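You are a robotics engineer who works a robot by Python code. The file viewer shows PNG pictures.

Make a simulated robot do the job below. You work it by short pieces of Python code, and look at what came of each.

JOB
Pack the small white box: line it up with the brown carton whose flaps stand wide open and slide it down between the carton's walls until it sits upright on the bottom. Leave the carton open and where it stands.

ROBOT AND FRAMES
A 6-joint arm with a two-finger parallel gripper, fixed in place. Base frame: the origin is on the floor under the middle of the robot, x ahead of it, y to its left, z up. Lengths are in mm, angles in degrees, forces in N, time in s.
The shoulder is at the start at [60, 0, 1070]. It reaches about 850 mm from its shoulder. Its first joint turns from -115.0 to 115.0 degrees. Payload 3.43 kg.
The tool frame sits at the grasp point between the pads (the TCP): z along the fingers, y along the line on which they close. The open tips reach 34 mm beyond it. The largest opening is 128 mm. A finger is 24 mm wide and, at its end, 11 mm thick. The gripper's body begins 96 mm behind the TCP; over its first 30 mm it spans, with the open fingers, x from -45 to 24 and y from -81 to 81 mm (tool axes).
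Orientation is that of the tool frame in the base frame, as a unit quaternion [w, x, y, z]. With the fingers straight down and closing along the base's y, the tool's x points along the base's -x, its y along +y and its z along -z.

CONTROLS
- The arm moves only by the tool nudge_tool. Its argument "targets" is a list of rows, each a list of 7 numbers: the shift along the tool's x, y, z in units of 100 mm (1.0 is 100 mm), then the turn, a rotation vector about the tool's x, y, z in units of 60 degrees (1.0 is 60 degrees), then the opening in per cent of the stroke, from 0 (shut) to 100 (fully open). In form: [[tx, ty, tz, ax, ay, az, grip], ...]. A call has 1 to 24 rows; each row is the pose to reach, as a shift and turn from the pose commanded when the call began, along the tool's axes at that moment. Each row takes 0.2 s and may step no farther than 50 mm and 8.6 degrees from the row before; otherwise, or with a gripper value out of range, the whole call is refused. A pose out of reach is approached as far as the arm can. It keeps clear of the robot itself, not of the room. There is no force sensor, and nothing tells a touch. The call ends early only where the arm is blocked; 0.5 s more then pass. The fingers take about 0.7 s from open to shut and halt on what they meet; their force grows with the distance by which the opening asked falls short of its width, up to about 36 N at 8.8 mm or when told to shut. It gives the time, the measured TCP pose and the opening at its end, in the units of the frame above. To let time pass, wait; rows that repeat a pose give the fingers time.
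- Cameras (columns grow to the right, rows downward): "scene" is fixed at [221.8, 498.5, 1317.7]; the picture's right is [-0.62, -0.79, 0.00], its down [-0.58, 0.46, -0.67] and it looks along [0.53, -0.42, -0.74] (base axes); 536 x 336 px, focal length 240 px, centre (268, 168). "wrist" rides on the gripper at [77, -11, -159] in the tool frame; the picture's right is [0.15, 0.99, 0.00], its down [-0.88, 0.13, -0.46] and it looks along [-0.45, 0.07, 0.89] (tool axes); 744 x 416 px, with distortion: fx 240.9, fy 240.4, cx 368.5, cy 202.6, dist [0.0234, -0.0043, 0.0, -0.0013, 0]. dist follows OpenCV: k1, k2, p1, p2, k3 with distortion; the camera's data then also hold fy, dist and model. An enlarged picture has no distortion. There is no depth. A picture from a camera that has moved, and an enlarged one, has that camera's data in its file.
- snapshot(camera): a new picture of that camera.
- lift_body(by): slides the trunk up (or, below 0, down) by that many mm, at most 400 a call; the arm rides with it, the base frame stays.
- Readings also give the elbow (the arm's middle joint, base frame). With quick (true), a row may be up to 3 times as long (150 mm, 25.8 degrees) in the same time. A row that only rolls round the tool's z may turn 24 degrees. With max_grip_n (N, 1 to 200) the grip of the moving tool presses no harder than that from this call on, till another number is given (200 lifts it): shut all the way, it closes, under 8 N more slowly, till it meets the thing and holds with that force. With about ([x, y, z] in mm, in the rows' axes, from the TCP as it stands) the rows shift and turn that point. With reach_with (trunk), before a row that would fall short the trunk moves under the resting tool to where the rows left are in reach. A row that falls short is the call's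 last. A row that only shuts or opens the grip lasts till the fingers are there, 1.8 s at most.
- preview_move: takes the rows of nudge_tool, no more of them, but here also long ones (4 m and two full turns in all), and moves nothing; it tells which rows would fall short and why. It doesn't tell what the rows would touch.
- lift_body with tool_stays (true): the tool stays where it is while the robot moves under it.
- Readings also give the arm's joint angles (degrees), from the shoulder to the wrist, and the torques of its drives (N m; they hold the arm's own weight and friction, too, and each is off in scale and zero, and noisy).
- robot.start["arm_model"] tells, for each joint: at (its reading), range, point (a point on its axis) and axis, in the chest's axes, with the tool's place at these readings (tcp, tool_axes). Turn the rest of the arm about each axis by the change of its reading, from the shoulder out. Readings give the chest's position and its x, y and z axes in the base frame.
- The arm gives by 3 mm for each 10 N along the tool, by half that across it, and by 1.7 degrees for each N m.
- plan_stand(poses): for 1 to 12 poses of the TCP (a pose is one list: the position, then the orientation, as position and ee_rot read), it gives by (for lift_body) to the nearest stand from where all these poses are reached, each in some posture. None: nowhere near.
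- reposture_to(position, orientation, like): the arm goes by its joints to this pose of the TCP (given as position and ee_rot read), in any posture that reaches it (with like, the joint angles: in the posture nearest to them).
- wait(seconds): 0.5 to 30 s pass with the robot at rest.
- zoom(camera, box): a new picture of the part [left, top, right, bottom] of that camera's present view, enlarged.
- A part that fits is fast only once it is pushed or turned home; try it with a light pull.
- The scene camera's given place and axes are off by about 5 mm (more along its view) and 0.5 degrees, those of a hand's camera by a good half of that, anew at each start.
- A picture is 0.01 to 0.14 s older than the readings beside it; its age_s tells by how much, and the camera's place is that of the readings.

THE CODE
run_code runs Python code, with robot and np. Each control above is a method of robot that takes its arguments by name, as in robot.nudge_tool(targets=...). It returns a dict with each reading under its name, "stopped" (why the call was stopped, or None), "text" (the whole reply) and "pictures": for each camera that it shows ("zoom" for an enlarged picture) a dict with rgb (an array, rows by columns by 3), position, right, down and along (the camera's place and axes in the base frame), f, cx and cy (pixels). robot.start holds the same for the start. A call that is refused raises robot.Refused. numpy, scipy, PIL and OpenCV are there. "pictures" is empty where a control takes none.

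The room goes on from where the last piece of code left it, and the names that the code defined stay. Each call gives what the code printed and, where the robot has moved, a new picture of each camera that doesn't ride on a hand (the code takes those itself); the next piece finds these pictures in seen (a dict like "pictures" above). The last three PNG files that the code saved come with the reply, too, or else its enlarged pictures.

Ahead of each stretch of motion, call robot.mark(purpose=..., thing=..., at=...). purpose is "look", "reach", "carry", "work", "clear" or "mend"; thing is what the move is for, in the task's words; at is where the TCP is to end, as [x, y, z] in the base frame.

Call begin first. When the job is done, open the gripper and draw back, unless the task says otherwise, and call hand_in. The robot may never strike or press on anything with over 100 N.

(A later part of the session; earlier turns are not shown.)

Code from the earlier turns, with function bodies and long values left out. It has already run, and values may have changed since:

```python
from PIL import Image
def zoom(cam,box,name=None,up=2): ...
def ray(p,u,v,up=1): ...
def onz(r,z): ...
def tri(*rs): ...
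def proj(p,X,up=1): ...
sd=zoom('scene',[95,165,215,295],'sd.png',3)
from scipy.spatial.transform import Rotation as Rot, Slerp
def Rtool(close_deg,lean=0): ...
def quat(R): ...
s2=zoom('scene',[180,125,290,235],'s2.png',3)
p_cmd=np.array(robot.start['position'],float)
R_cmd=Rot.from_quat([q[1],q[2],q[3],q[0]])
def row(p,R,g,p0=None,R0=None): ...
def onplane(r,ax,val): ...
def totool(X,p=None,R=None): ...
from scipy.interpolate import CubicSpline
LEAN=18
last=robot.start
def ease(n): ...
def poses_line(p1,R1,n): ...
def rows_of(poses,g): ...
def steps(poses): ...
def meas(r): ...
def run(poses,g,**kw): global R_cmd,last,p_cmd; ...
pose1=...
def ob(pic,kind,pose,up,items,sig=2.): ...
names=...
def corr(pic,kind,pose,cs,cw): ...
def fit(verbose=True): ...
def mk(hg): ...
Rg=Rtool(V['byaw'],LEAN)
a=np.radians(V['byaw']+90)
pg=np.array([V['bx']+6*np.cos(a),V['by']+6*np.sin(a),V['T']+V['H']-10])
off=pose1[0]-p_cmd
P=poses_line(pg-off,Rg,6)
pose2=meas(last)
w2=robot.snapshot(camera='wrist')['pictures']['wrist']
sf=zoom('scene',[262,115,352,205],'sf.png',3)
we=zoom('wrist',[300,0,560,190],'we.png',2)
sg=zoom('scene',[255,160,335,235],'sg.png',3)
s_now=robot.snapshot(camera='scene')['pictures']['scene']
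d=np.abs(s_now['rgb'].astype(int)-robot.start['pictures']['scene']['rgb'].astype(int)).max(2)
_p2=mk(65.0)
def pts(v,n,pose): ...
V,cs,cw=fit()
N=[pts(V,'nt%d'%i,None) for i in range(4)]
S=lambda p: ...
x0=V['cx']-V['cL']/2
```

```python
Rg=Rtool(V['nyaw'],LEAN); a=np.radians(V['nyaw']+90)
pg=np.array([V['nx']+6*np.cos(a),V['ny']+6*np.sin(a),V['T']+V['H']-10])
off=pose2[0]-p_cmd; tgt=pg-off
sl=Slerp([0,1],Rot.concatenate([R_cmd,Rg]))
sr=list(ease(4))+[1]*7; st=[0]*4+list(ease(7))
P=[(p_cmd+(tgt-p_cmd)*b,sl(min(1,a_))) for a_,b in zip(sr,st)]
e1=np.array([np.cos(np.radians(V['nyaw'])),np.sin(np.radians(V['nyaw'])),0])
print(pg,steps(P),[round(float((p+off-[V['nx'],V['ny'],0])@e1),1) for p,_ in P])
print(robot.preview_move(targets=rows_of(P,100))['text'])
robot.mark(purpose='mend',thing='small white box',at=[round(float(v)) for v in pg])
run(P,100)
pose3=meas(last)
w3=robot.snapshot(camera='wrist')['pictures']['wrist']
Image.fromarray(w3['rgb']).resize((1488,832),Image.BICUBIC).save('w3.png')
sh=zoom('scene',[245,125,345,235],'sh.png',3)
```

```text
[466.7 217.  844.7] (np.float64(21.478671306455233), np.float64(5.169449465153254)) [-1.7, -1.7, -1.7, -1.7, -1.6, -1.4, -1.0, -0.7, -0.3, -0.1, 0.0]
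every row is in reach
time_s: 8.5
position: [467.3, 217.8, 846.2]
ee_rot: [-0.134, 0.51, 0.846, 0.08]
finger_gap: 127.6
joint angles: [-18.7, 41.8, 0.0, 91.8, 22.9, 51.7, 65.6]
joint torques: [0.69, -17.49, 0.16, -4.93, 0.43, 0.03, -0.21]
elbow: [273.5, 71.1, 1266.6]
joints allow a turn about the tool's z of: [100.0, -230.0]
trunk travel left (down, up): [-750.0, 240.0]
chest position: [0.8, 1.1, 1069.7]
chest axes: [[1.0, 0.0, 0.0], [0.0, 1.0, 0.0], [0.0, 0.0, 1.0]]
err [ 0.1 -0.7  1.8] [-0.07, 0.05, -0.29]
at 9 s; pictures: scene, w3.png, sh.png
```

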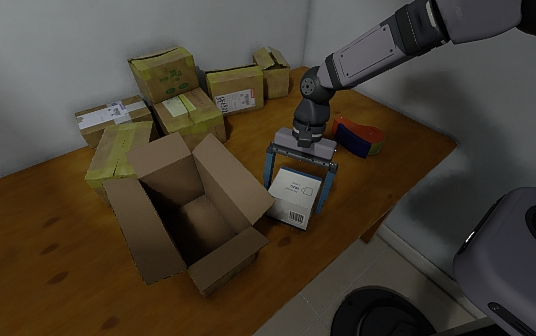

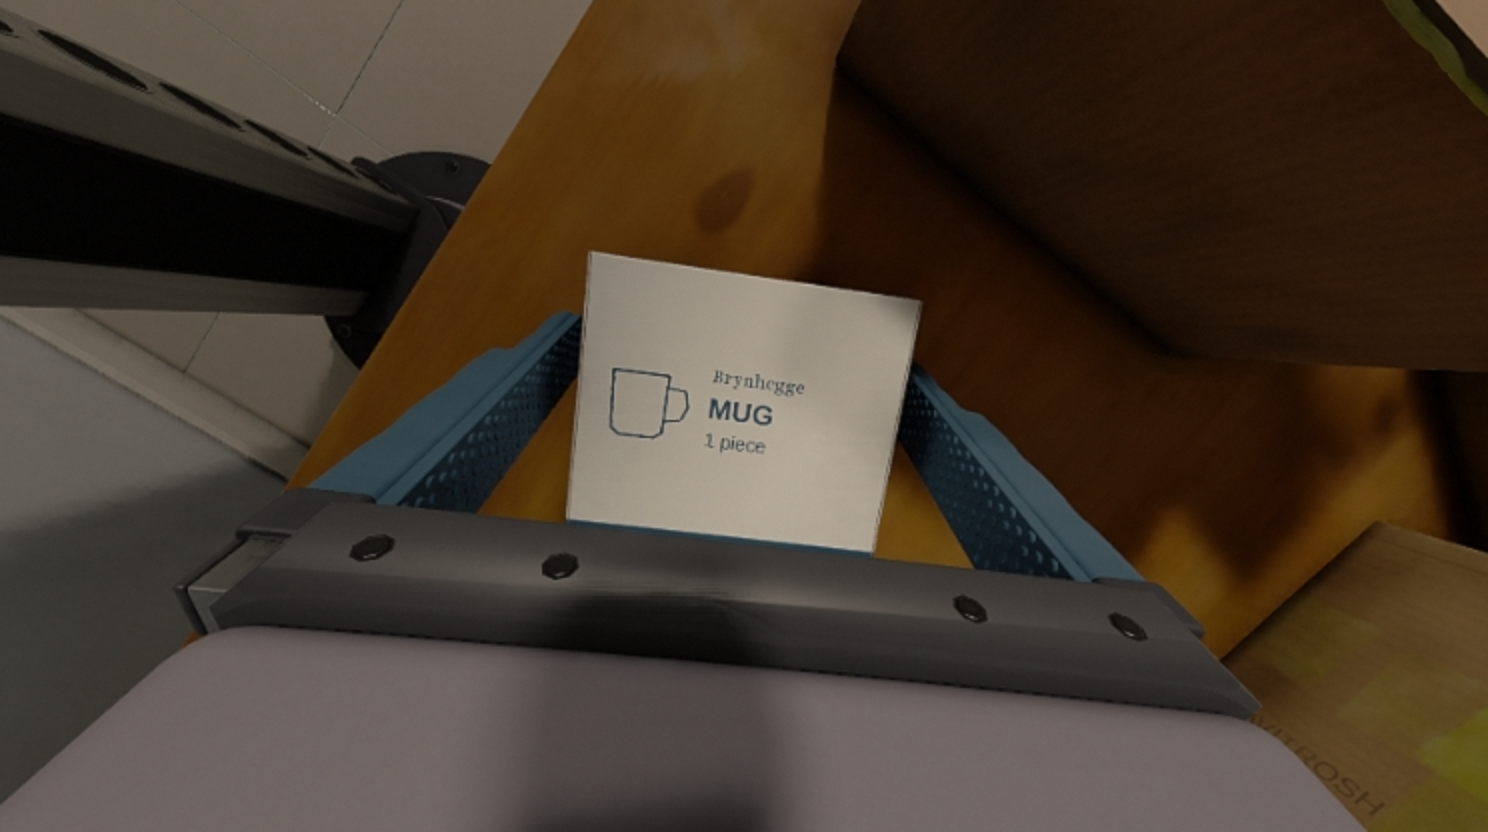

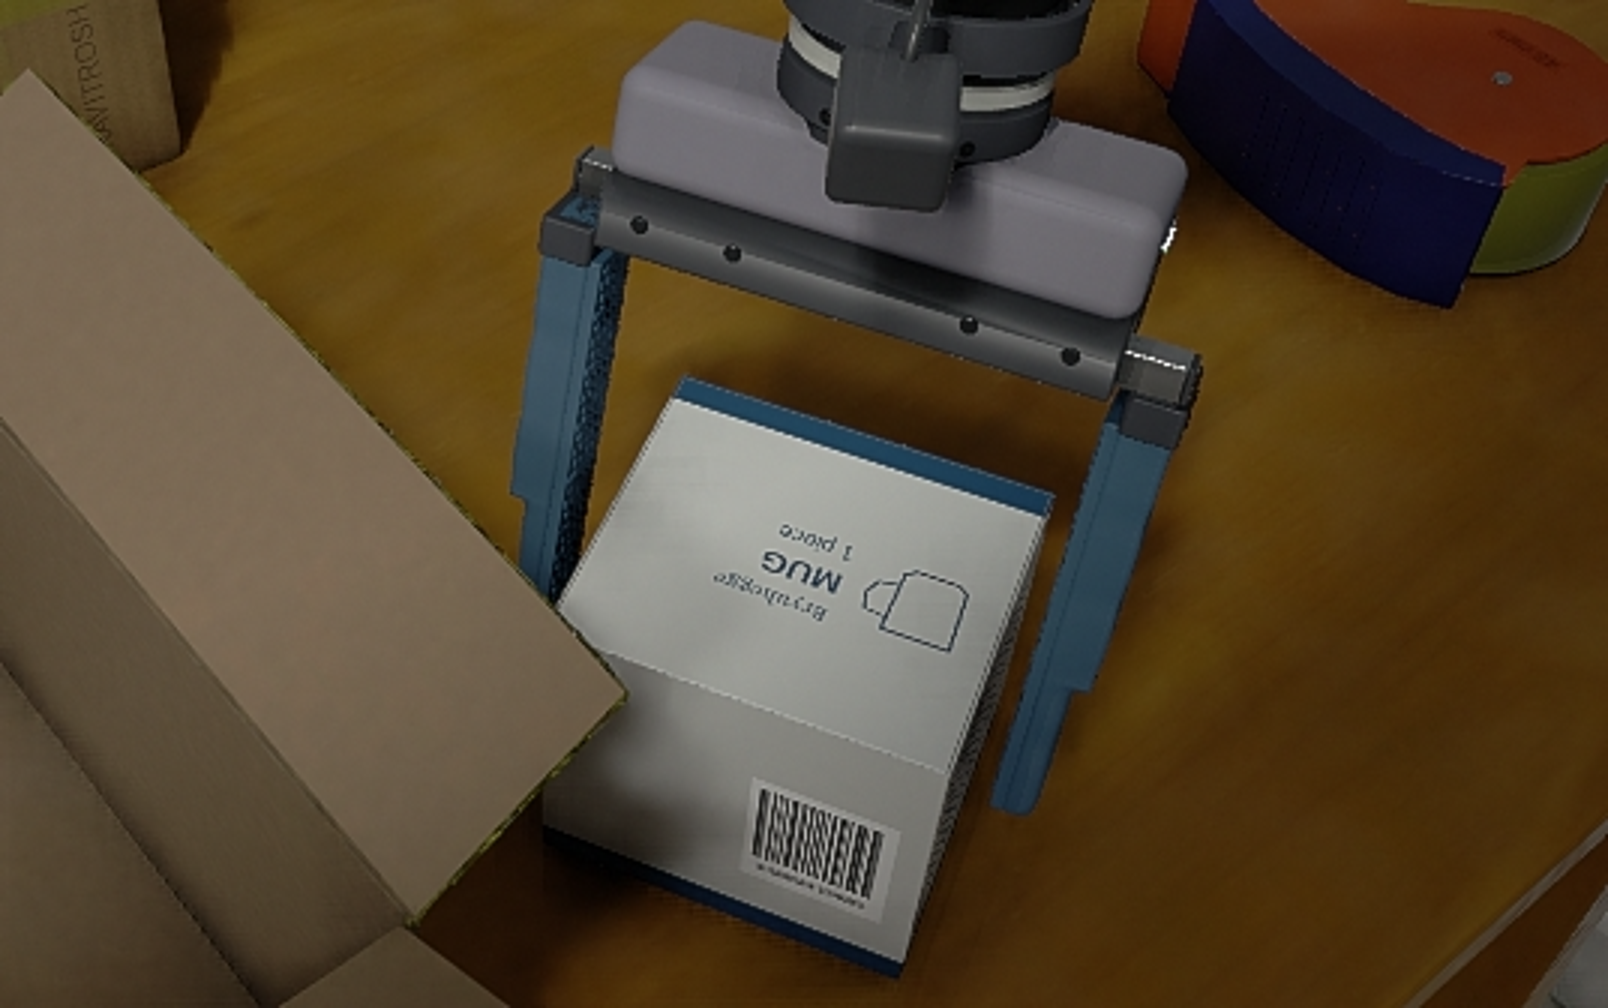

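```python
G=74
robot.mark(purpose='mend',thing='small white box',at=[round(float(v)) for v in pg])
run([(p_cmd,R_cmd)],G)
pose4=meas(last)
w4=robot.snapshot(camera='wrist')['pictures']['wrist']
Image.fromarray(w4['rgb']).resize((1488,832),Image.BICUBIC).save('w4.png')
wf=zoom('wrist',[255,110,485,290],'wf.png',2)
```

```text
time_s: 9.1
position: [467.4, 217.6, 846.4]
ee_rot: [-0.135, 0.509, 0.847, 0.081]
finger_gap: 107.2
joint angles: [-18.7, 41.7, 0.0, 91.9, 22.9, 51.6, 65.5]
joint torques: [0.17, -16.77, 0.09, -5.42, 0.44, 0.27, -0.16]
elbow: [273.5, 71.1, 1266.6]
joints allow a turn about the tool's z of: [100.0, -230.0]
trunk travel left (down, up): [-750.0, 240.0]
chest position: [0.8, 1.1, 1069.7]
chest axes: [[1.0, 0.0, 0.0], [0.0, 1.0, 0.0001], [0.0, -0.0001, 1.0]]
err [ 0.2 -0.9  2. ] [0.09, 0.06, -0.14]
at 9 s; pictures: scene, w4.png, wf.png
```

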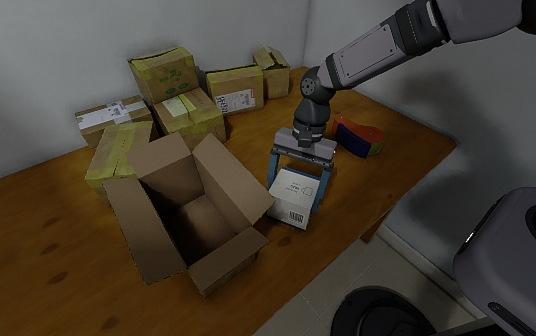

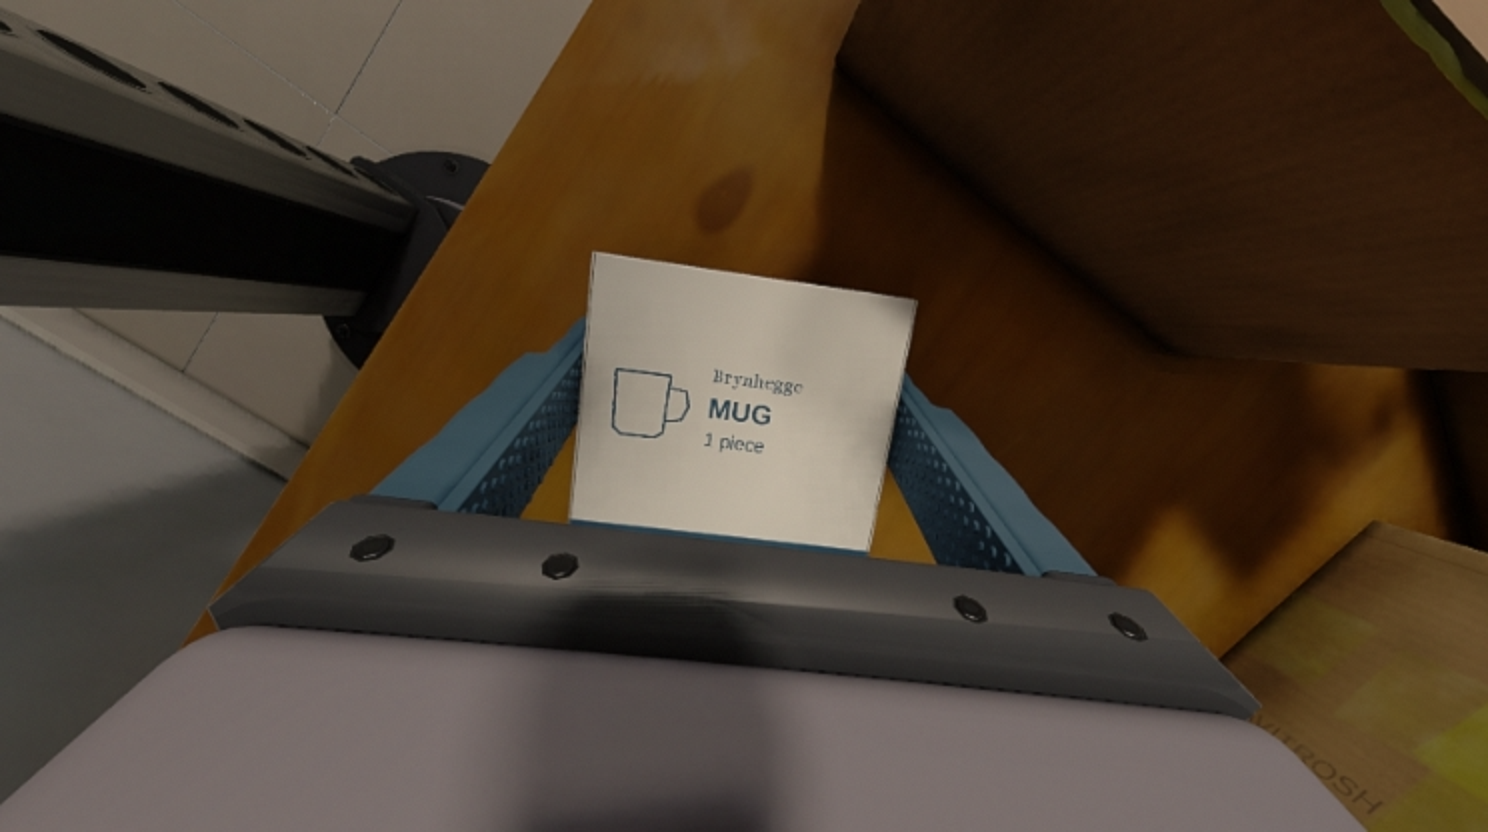

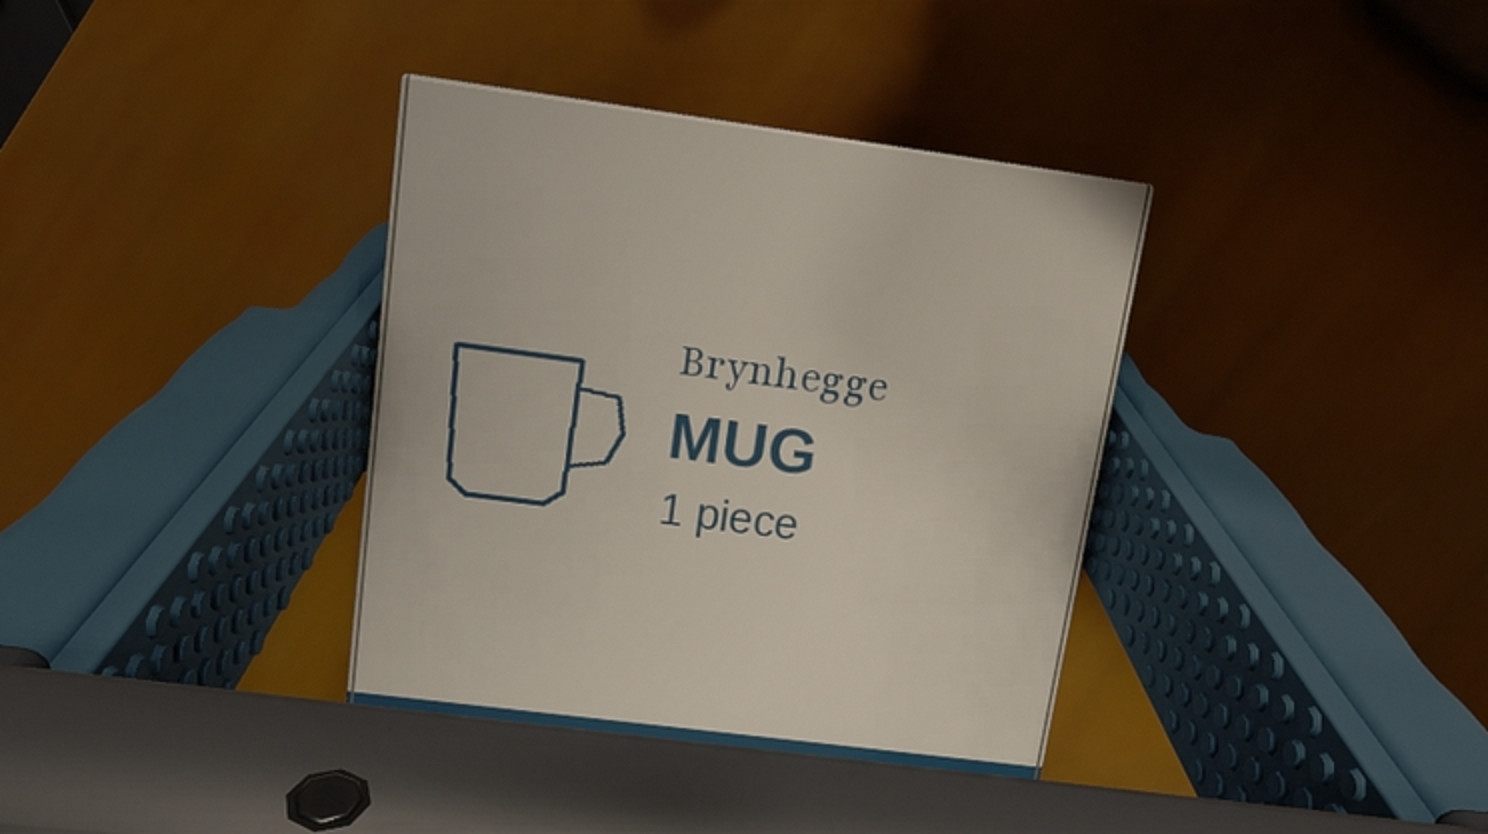

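```python
boxT=totool([V['nx'],V['ny'],V['T']+V['H']],*pose4); print('box top centre in tool',boxT)
robot.mark(purpose='carry',thing='small white box',at=[512,447,850])
last=robot.lift_body(by=120); print(last['text'])
p_cmd=p_cmd+[0,0,120]
pose5=meas(last); print('err',pose5[0]-p_cmd)
wg=zoom('wrist',[255,110,485,290],'wg.png',2)
w5=robot.snapshot(camera='wrist')['pictures']['wrist']
Image.fromarray(w5['rgb']).resize((1488,832),Image.BICUBIC).save('w5.png')
```

```text
box top centre in tool [-3.3 -0.9 -9.9]
time_s: 11.1
position: [467.0, 217.9, 965.9]
ee_rot: [-0.135, 0.509, 0.846, 0.079]
finger_gap: 107.2
joint angles: [-18.7, 42.0, 0.0, 91.7, 23.0, 51.6, 65.5]
joint torques: [-0.12, -19.5, 0.16, -5.53, 0.44, 0.2, -0.12]
elbow: [274.7, 70.1, 1389.1]
trunk travel left (down, up): [-870.0, 120.0]
chest position: [0.8, 0.3, 1189.9]
chest axes: [[1.0, 0.0, -0.0003], [0.0, 1.0, -0.0002], [0.0003, 0.0002, 1.0]]
err [-0.2 -0.6  1.5]
at 11 s; pictures: scene, wg.png, w5.png
```

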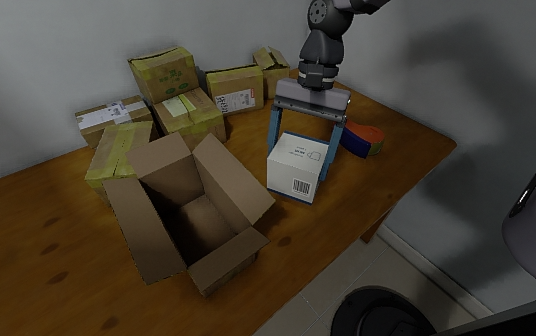

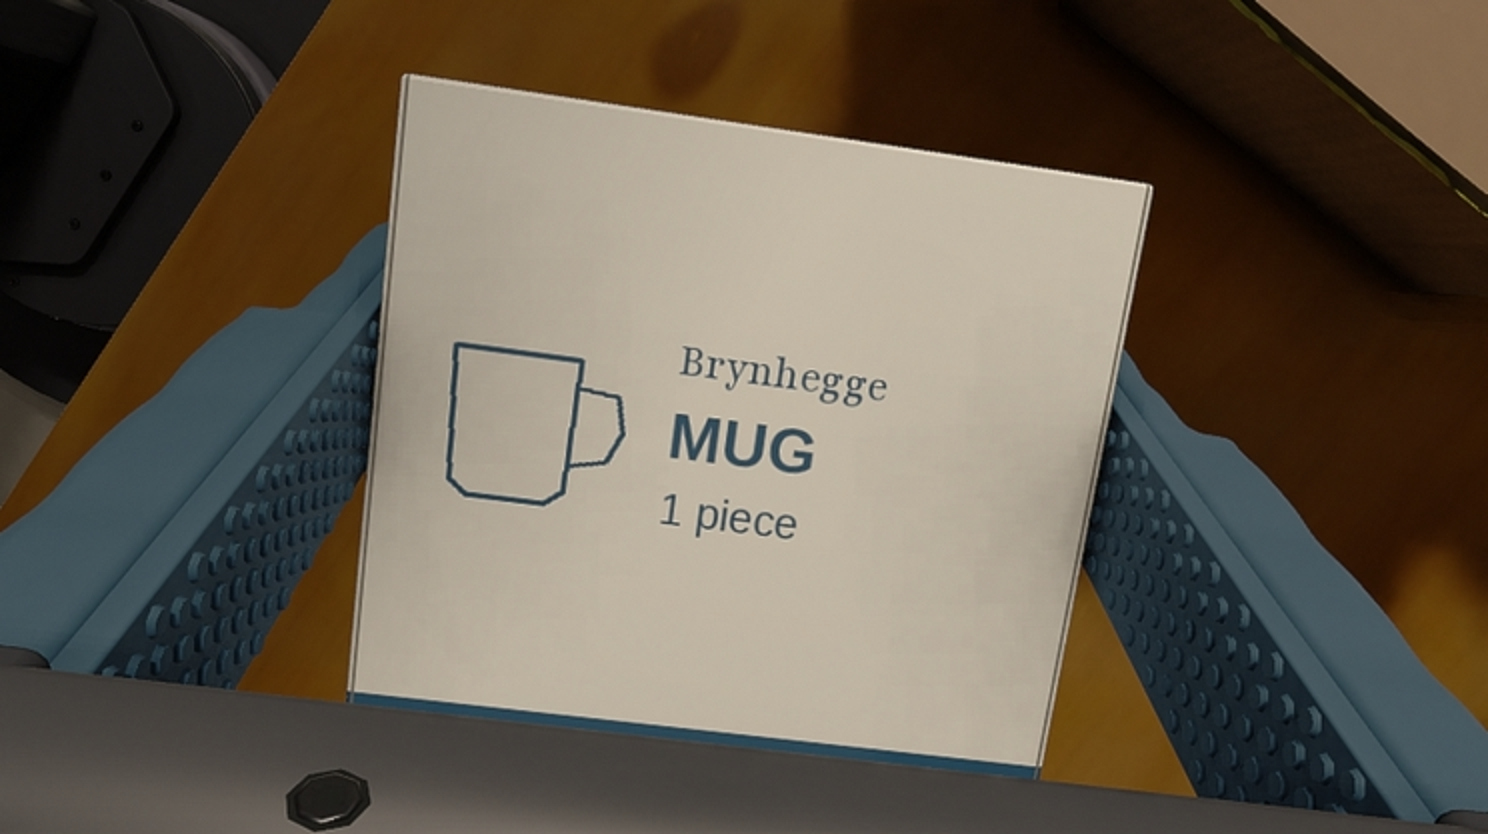

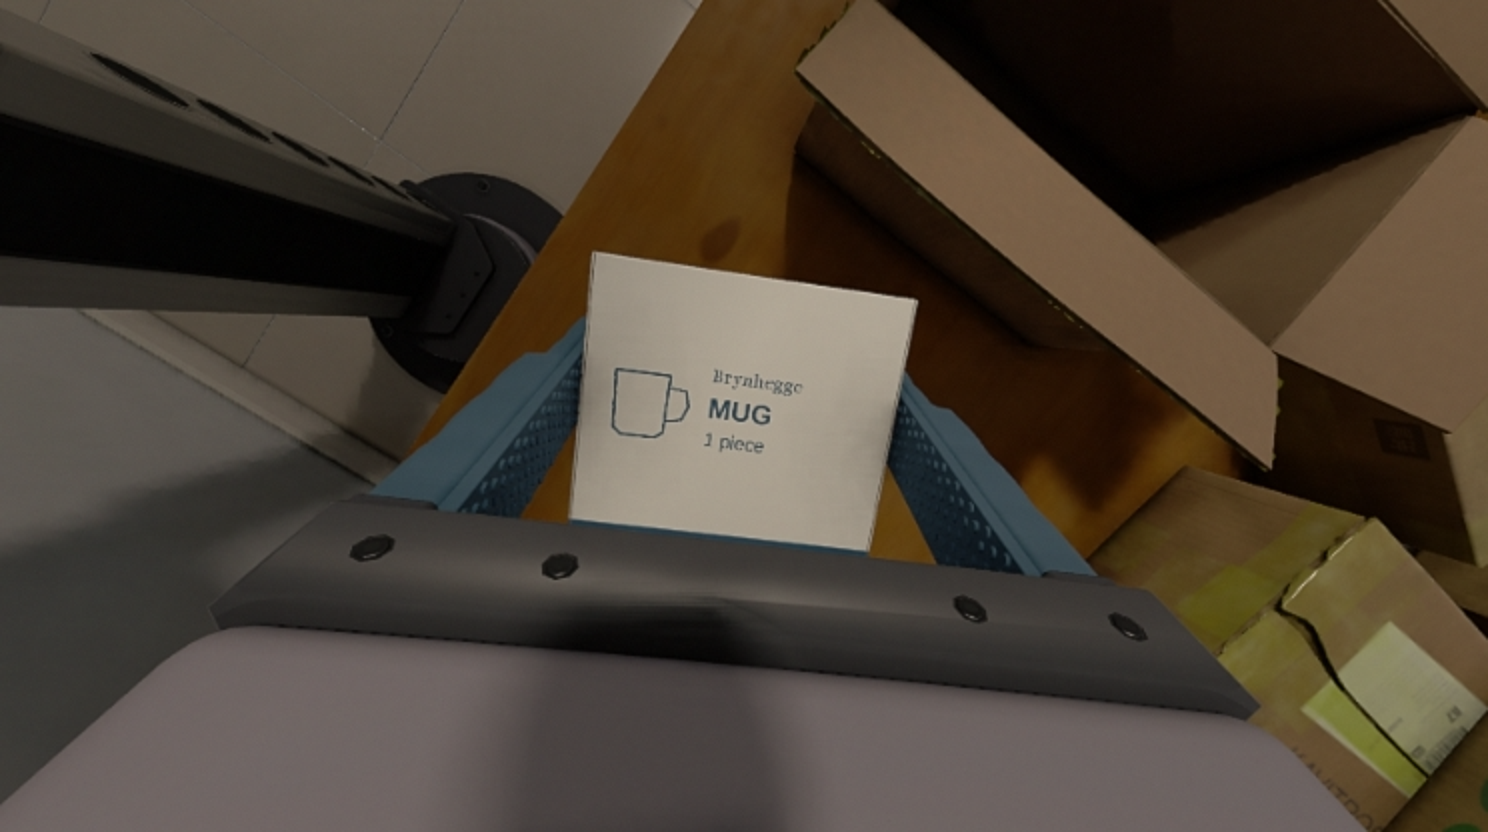

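```python
W5=corr(w5,'w',pose5,cs,cw)
print('rimFR',proj(W5,pts(V,'rimFR',None),2),'rimFL',proj(W5,pts(V,'rimFL',None),2))
print('flap tips',tri(ray(W5,797,70,2),ray(S(s2),1176,692,3)),tri(ray(W5,1271,470,2),ray(S(s2),582,69,3)))
# box corners in the tool frame
BC=np.array([totool(pts(V,k+str(i),None),*pose4) for k in('nt','nb') for i in range(4)])
Rp=Rtool(V['cyaw'],LEAN)
def tcp_for(bx,by,zb): 
    return np.array([bx,by,zb])-Rp.apply(BC[4:].mean(0))
hover=tcp_for(512,V['cy'],942); print('hover',hover)
off=np.array([0,-0.8,1.0])
way=np.array([p_cmd,[470,222,1030],[478,262,1070],[492,340,1076],[506,412,1064],hover-off])
u=np.r_[0,np.cumsum(np.linalg.norm(np.diff(way,axis=0),axis=1))]; sp=CubicSpline(u/u[-1],way,bc_type='natural')
sl=Slerp([0,1],Rot.concatenate([R_cmd,Rp]))
def at(s): 
    t=min(1,s/0.8); return sp(s),sl(t*t*(3-2*t))
P=[at(s) for s in ease(14)]
def flapz(y): return np.where((y>318)&(y<377),948+(918-948)*(y-320)/57,np.where((y>504)&(y<563),918+30*(y-504)/57,np.where((y>=377)&(y<=504),916,750)))
gs=np.linspace(0,1,12); ed=np.array([BC[4+i]*(1-t)+BC[4+(i+1)%4]*t for i in range(4) for t in gs])
cl=[]
for s in np.linspace(0,1,60):
    p,R=at(s); X=p+R.apply(ed); cl.append(float((X[:,2]-flapz(X[:,1])).min()))
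print('min clearance',min(cl),steps(P))
pv=robot.preview_move(targets=rows_of(P,G))['text']; print(pv)
if 'every row' in pv and min(cl)>15:
    robot.mark(purpose='carry',thing='small white box',at=[512,447,850])
    run(P,G); pose6=meas(last)
    w6=robot.snapshot(camera='wrist')['pictures']['wrist']
    Image.fromarray(w6['rgb']).resize((1488,832),Image.BICUBIC).save('w6.png')
    si=zoom('scene',[95,90,295,300],'si.png',3)
```

```text
rimFR [1262.   348.5] rimFL [1466.7  113.3]
flap tips (array([416.7, 322.3, 950.5]), [1.0, 1.0]) (array([664.1, 320.1, 952. ]), [1.1, 1.1])
hover [ 512.9  447.1 1037.8]
min clearance 24.89780105097816 (np.float64(36.7896097662403), np.float64(5.748053684241919))
every row is in reach
time_s: 14.5
position: [514.2, 446.2, 1036.8]
ee_rot: [-0.112, 0.699, 0.697, 0.11]
finger_gap: 107.2
joint angles: [-39.1, 62.8, 0.0, 37.6, 15.1, 68.8, 125.1]
joint torques: [0.07, -25.04, 0.43, -7.34, 0.55, -0.51, -0.2]
elbow: [275.1, 179.0, 1294.5]
joints allow a turn about the tool's z of: [40.0, -290.0]
trunk travel left (down, up): [-870.0, 120.0]
chest position: [0.7, 0.3, 1189.9]
chest axes: [[1.0, 0.0, -0.0002], [0.0, 1.0, -0.0002], [0.0002, 0.0002, 1.0]]
err [ 1.3 -1.7  0. ] [0.07, 0.19, -0.19]
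at 14 s; pictures: scene, w6.png, si.png
```

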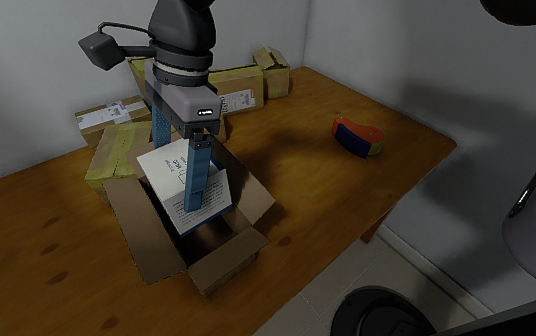

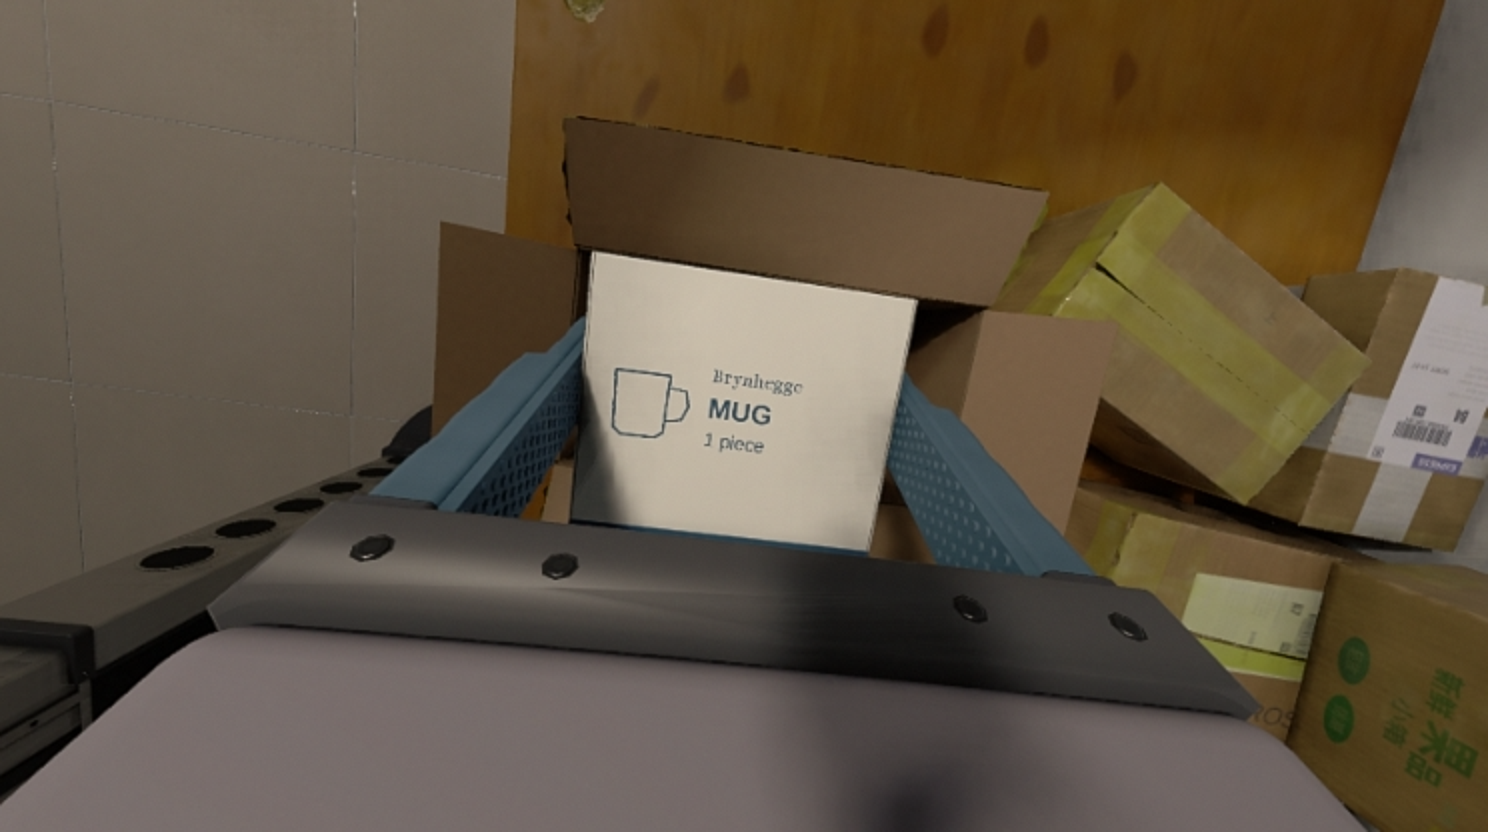

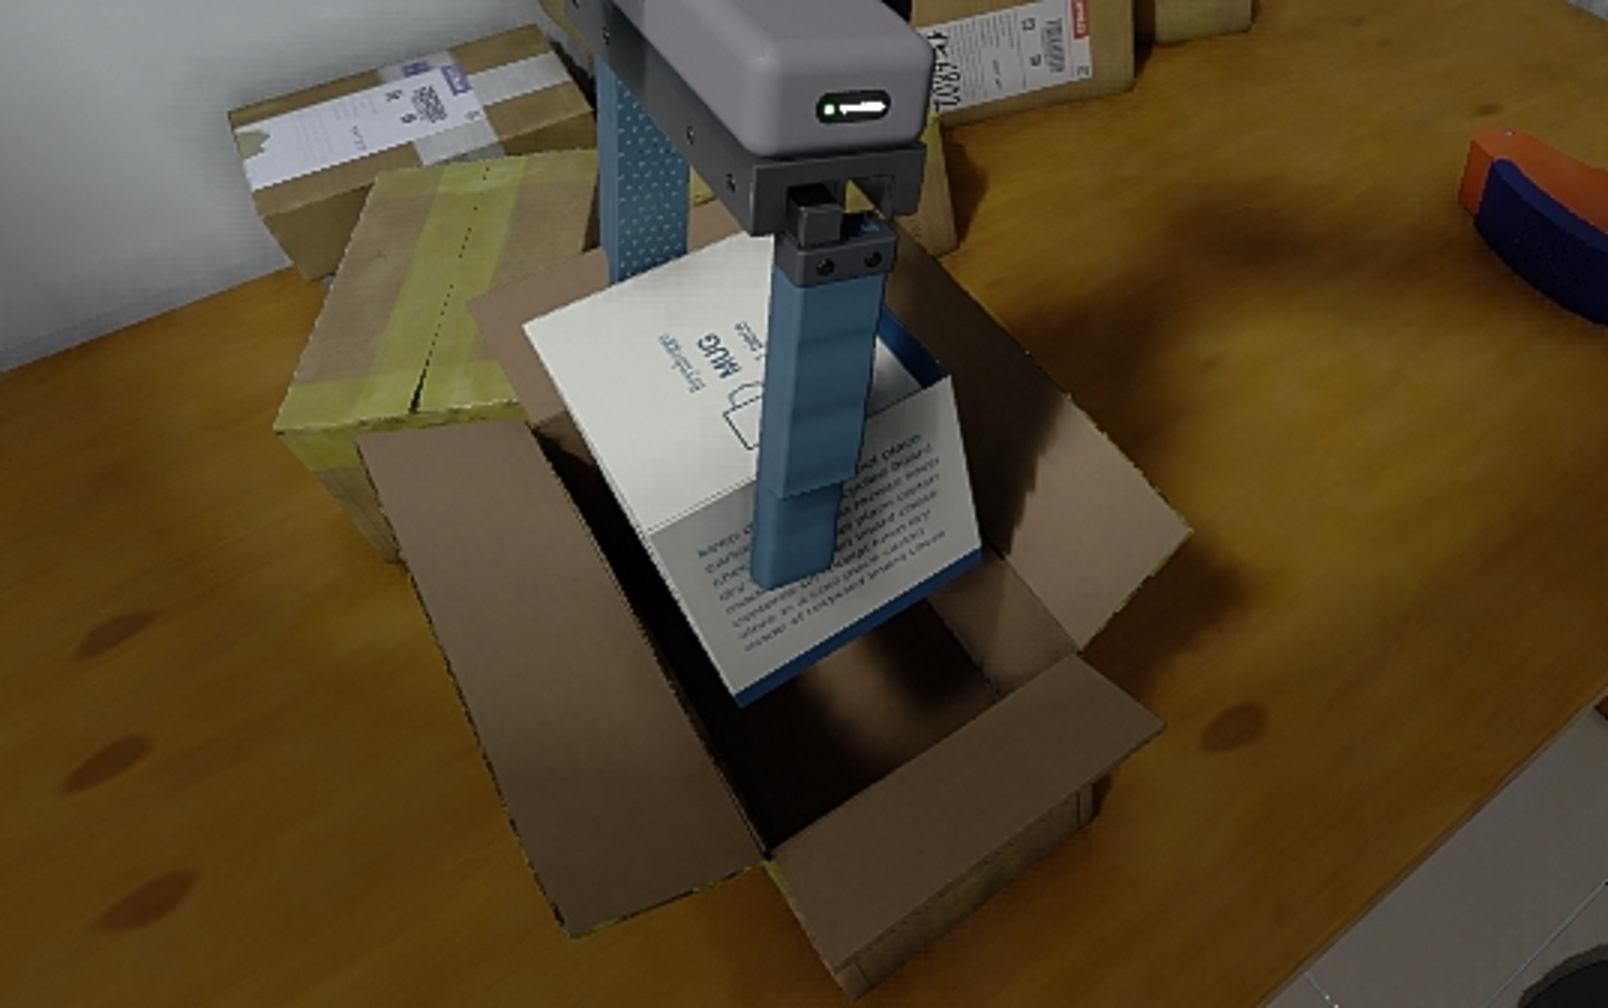

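```python
wh=zoom('wrist',[270,95,530,250],'wh.png',2)
sj=zoom('scene',[130,10,250,140],'sj.png',3)
W6=corr(w6,'w',pose6,cs,cw)
BW=pose6[0]+pose6[1].apply(BC); print('box corners by kinematics',BW)
Si=S(si)
for i,uv in ((0,(523,325)),(1,(645,536)),(2,(950,375)),(5,(741,708)),(6,(981,563))):
    print(i,uv,proj(Si,BW[i],3),onz(ray(Si,*uv,3),BW[i][2]))
for n in('rimNL','rimNR','rimFL','rimFR'): print(n,pts(V,n,None),proj(corr(wh,'w',pose6,cs,cw),pts(V,n,None),2),proj(Si,pts(V,n,None),3))
print('left flap tips',tri(ray(W6,564,120,2),ray(S(sd),735,932,3)),tri(ray(W6,1046,193,2),ray(S(sd),392,124,3)))
```

```text
box corners by kinematics [[ 568.   489.7 1045. ]
 [ 458.5  489.7 1045.3]
 [ 458.6  390.3 1045.3]
 [ 568.1  390.4 1045. ]
 [ 567.7  489.6  940.8]
 [ 458.2  489.6  941.2]
 [ 458.2  390.3  941.2]
 [ 567.7  390.3  940.9]]
0 (523, 325) [520.4 322.6] [ 566.4  489.4 1045. ]
1 (645, 536) [645.4 537.6] [ 459.1  489.5 1045.3]
2 (950, 375) [949.2 379.3] [ 460.   389.1 1045.3]
5 (741, 708) [740.7 710.5] [459.  489.1 941.2]
6 (981, 563) [983.2 563. ] [458.8 390.9 941.2]
rimNL [417.7 504.4 915.2] [141.7 155.2] [770.1 858.2]
rimNR [417.8 376.8 915.2] [ 92.8 730.7] [1075.6  652.3]
rimFL [661.7 504.6 915.2] [1236.   319.4] [533.5 425.9]
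rimFR [661.9 377.1 915.2] [1121.3  853.6] [792.4 306.8]
left flap tips (array([417. , 560.1, 947.4]), [0.8, 0.8]) (array([661.6, 562.4, 949.9]), [0.0, 0.0])
at 14 s; pictures: wh.png, sj.png
```

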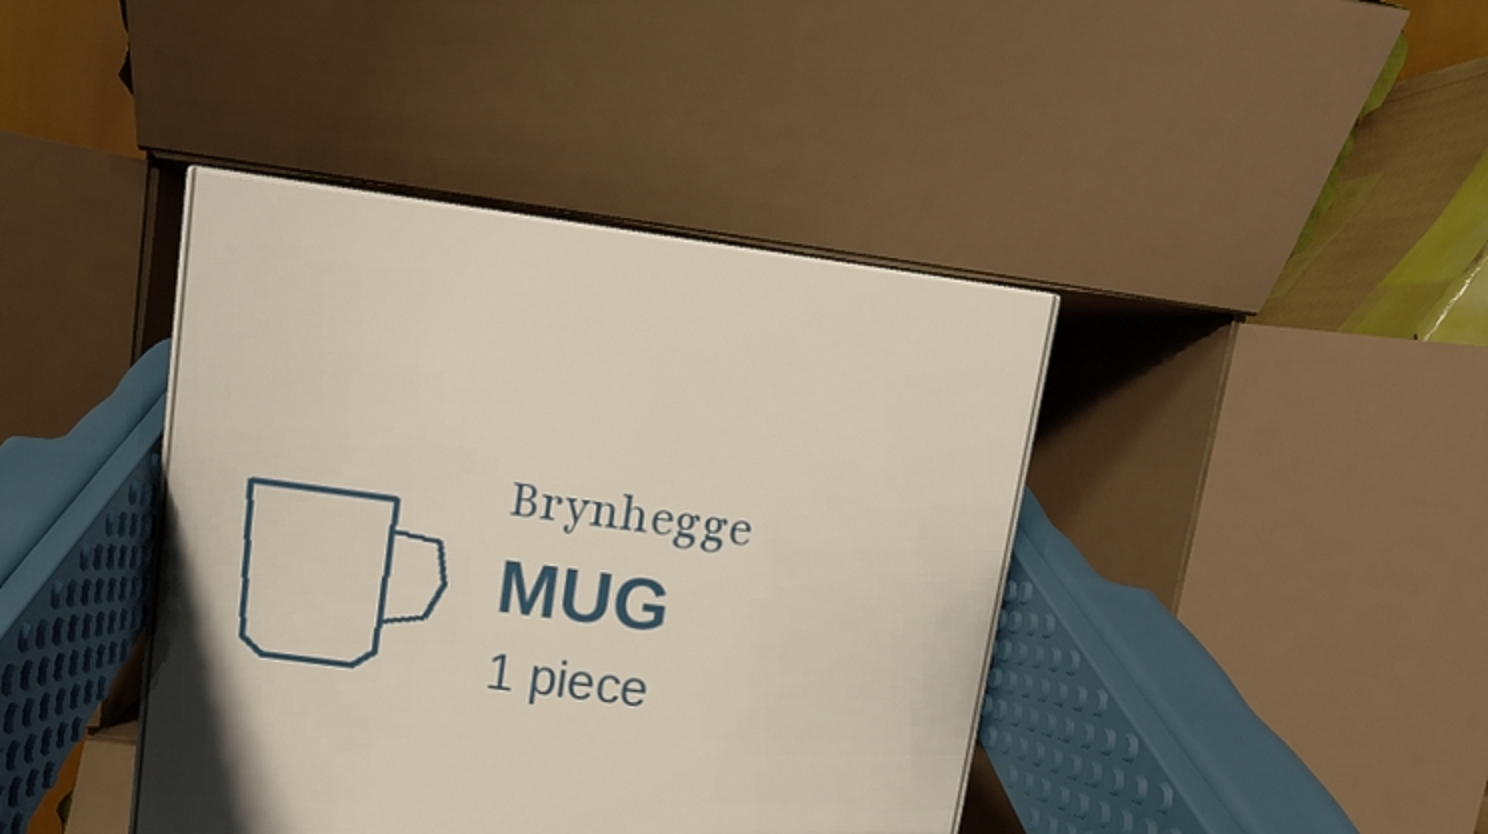

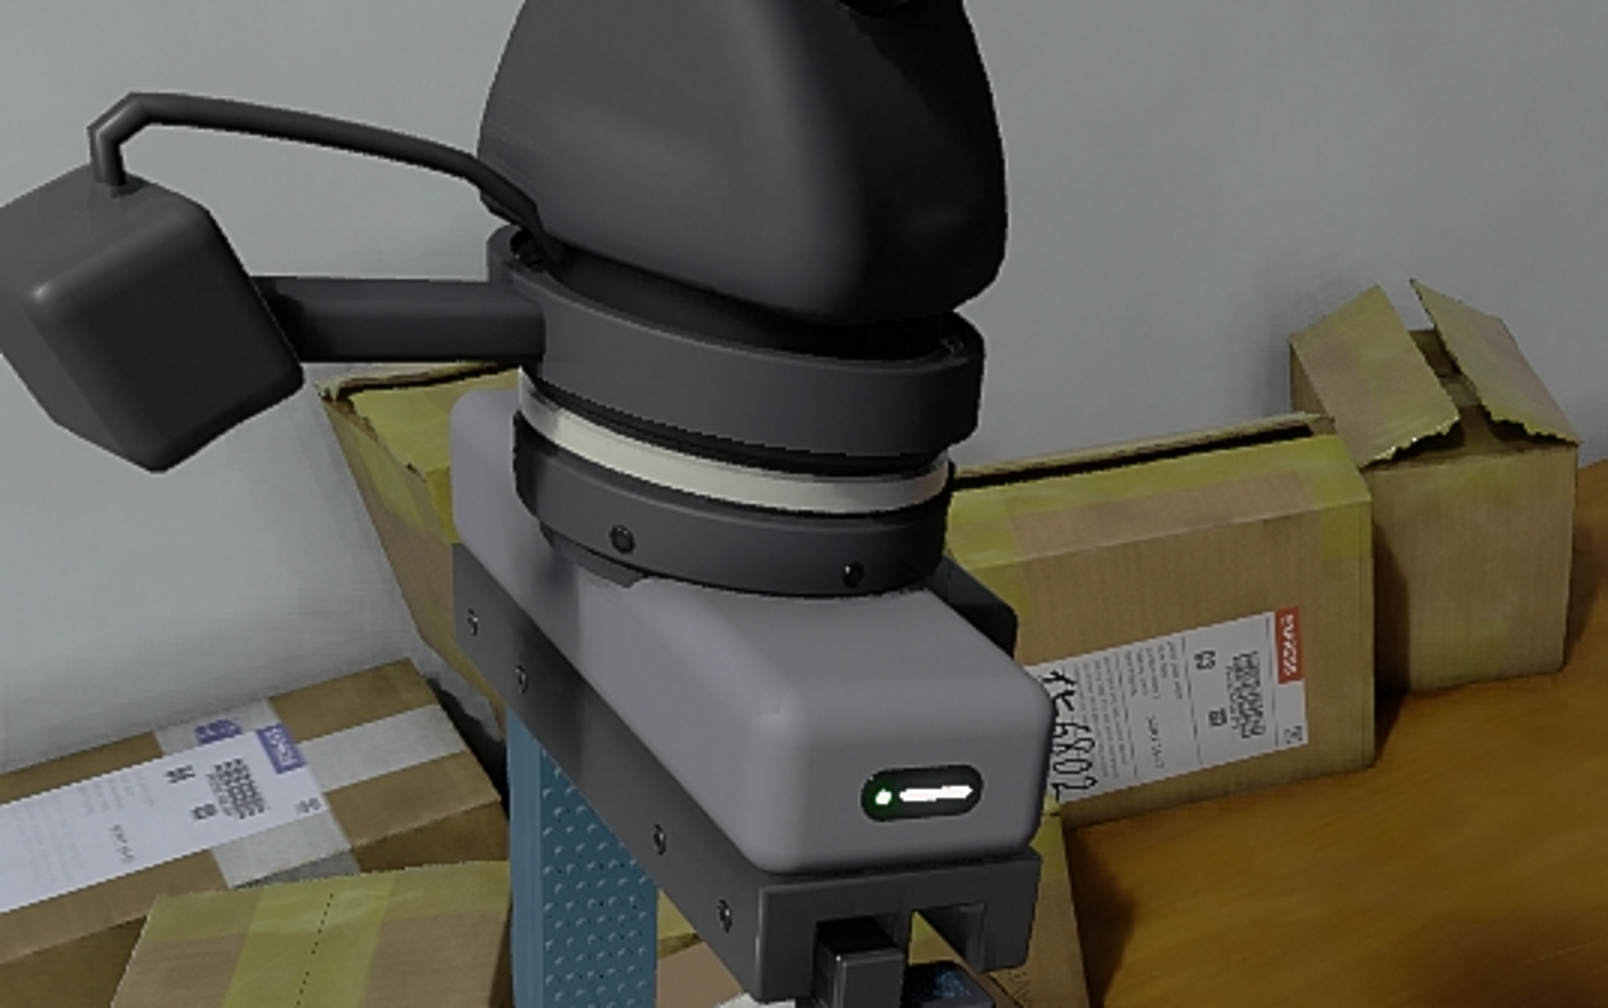

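```python
p0=p_cmd.copy(); end=np.array([512.5,450.0,847.5])
zs=list(p0[2]+(856-p0[2])*(0.92*ease(11)+0.08*np.arange(1,12)/11))+[852.5,849.5,847.5]
P=[(np.array([*(p0[:2]+(end[:2]-p0[:2])*min(1,(i+1)/2)),z]),Rp) for i,z in enumerate(zs)]
print(np.round(zs),steps(P))
pv=robot.preview_move(targets=rows_of(P,G))['text']; print(pv)
if 'every row' in pv:
    robot.mark(purpose='carry',thing='small white box',at=[513,449,849])
    run(P,G); pose7=meas(last)
    w7=robot.snapshot(camera='wrist')['pictures']['wrist']
    Image.fromarray(w7['rgb']).resize((1488,832),Image.BICUBIC).save('w7.png')
    wi=zoom('wrist',[255,110,485,290],'wi.png',2)
    sk=zoom('scene',[120,140,280,290],'sk.png',3)
```

```text
[1032. 1021. 1004.  983.  959.  934.  910.  889.  872.  861.  856.  852.
  850.  848.] (np.float64(24.984595283210638), np.float64(3.1867606477187685e-15))
every row is in reach
time_s: 17.4
position: [511.5, 449.8, 852.8]
ee_rot: [-0.111, 0.7, 0.696, 0.112]
finger_gap: 107.2
joint angles: [-39.5, 82.3, 0.0, 34.5, 17.5, 52.7, 120.3]
joint torques: [0.4, -20.03, 0.21, -5.65, 0.08, -0.03, -0.1]
elbow: [291.7, 186.7, 1196.4]
joints allow a turn about the tool's z of: [50.0, -290.0]
trunk travel left (down, up): [-870.0, 120.0]
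chest position: [0.5, 0.6, 1191.2]
chest axes: [[1.0, 0.0, 0.0003], [0.0, 1.0, 0.0], [-0.0003, 0.0, 1.0]]
err [-1.  -0.2  5.3] [0.15, -0.03, -0.39]
at 17 s; pictures: scene, w7.png, wi.png, sk.png
```

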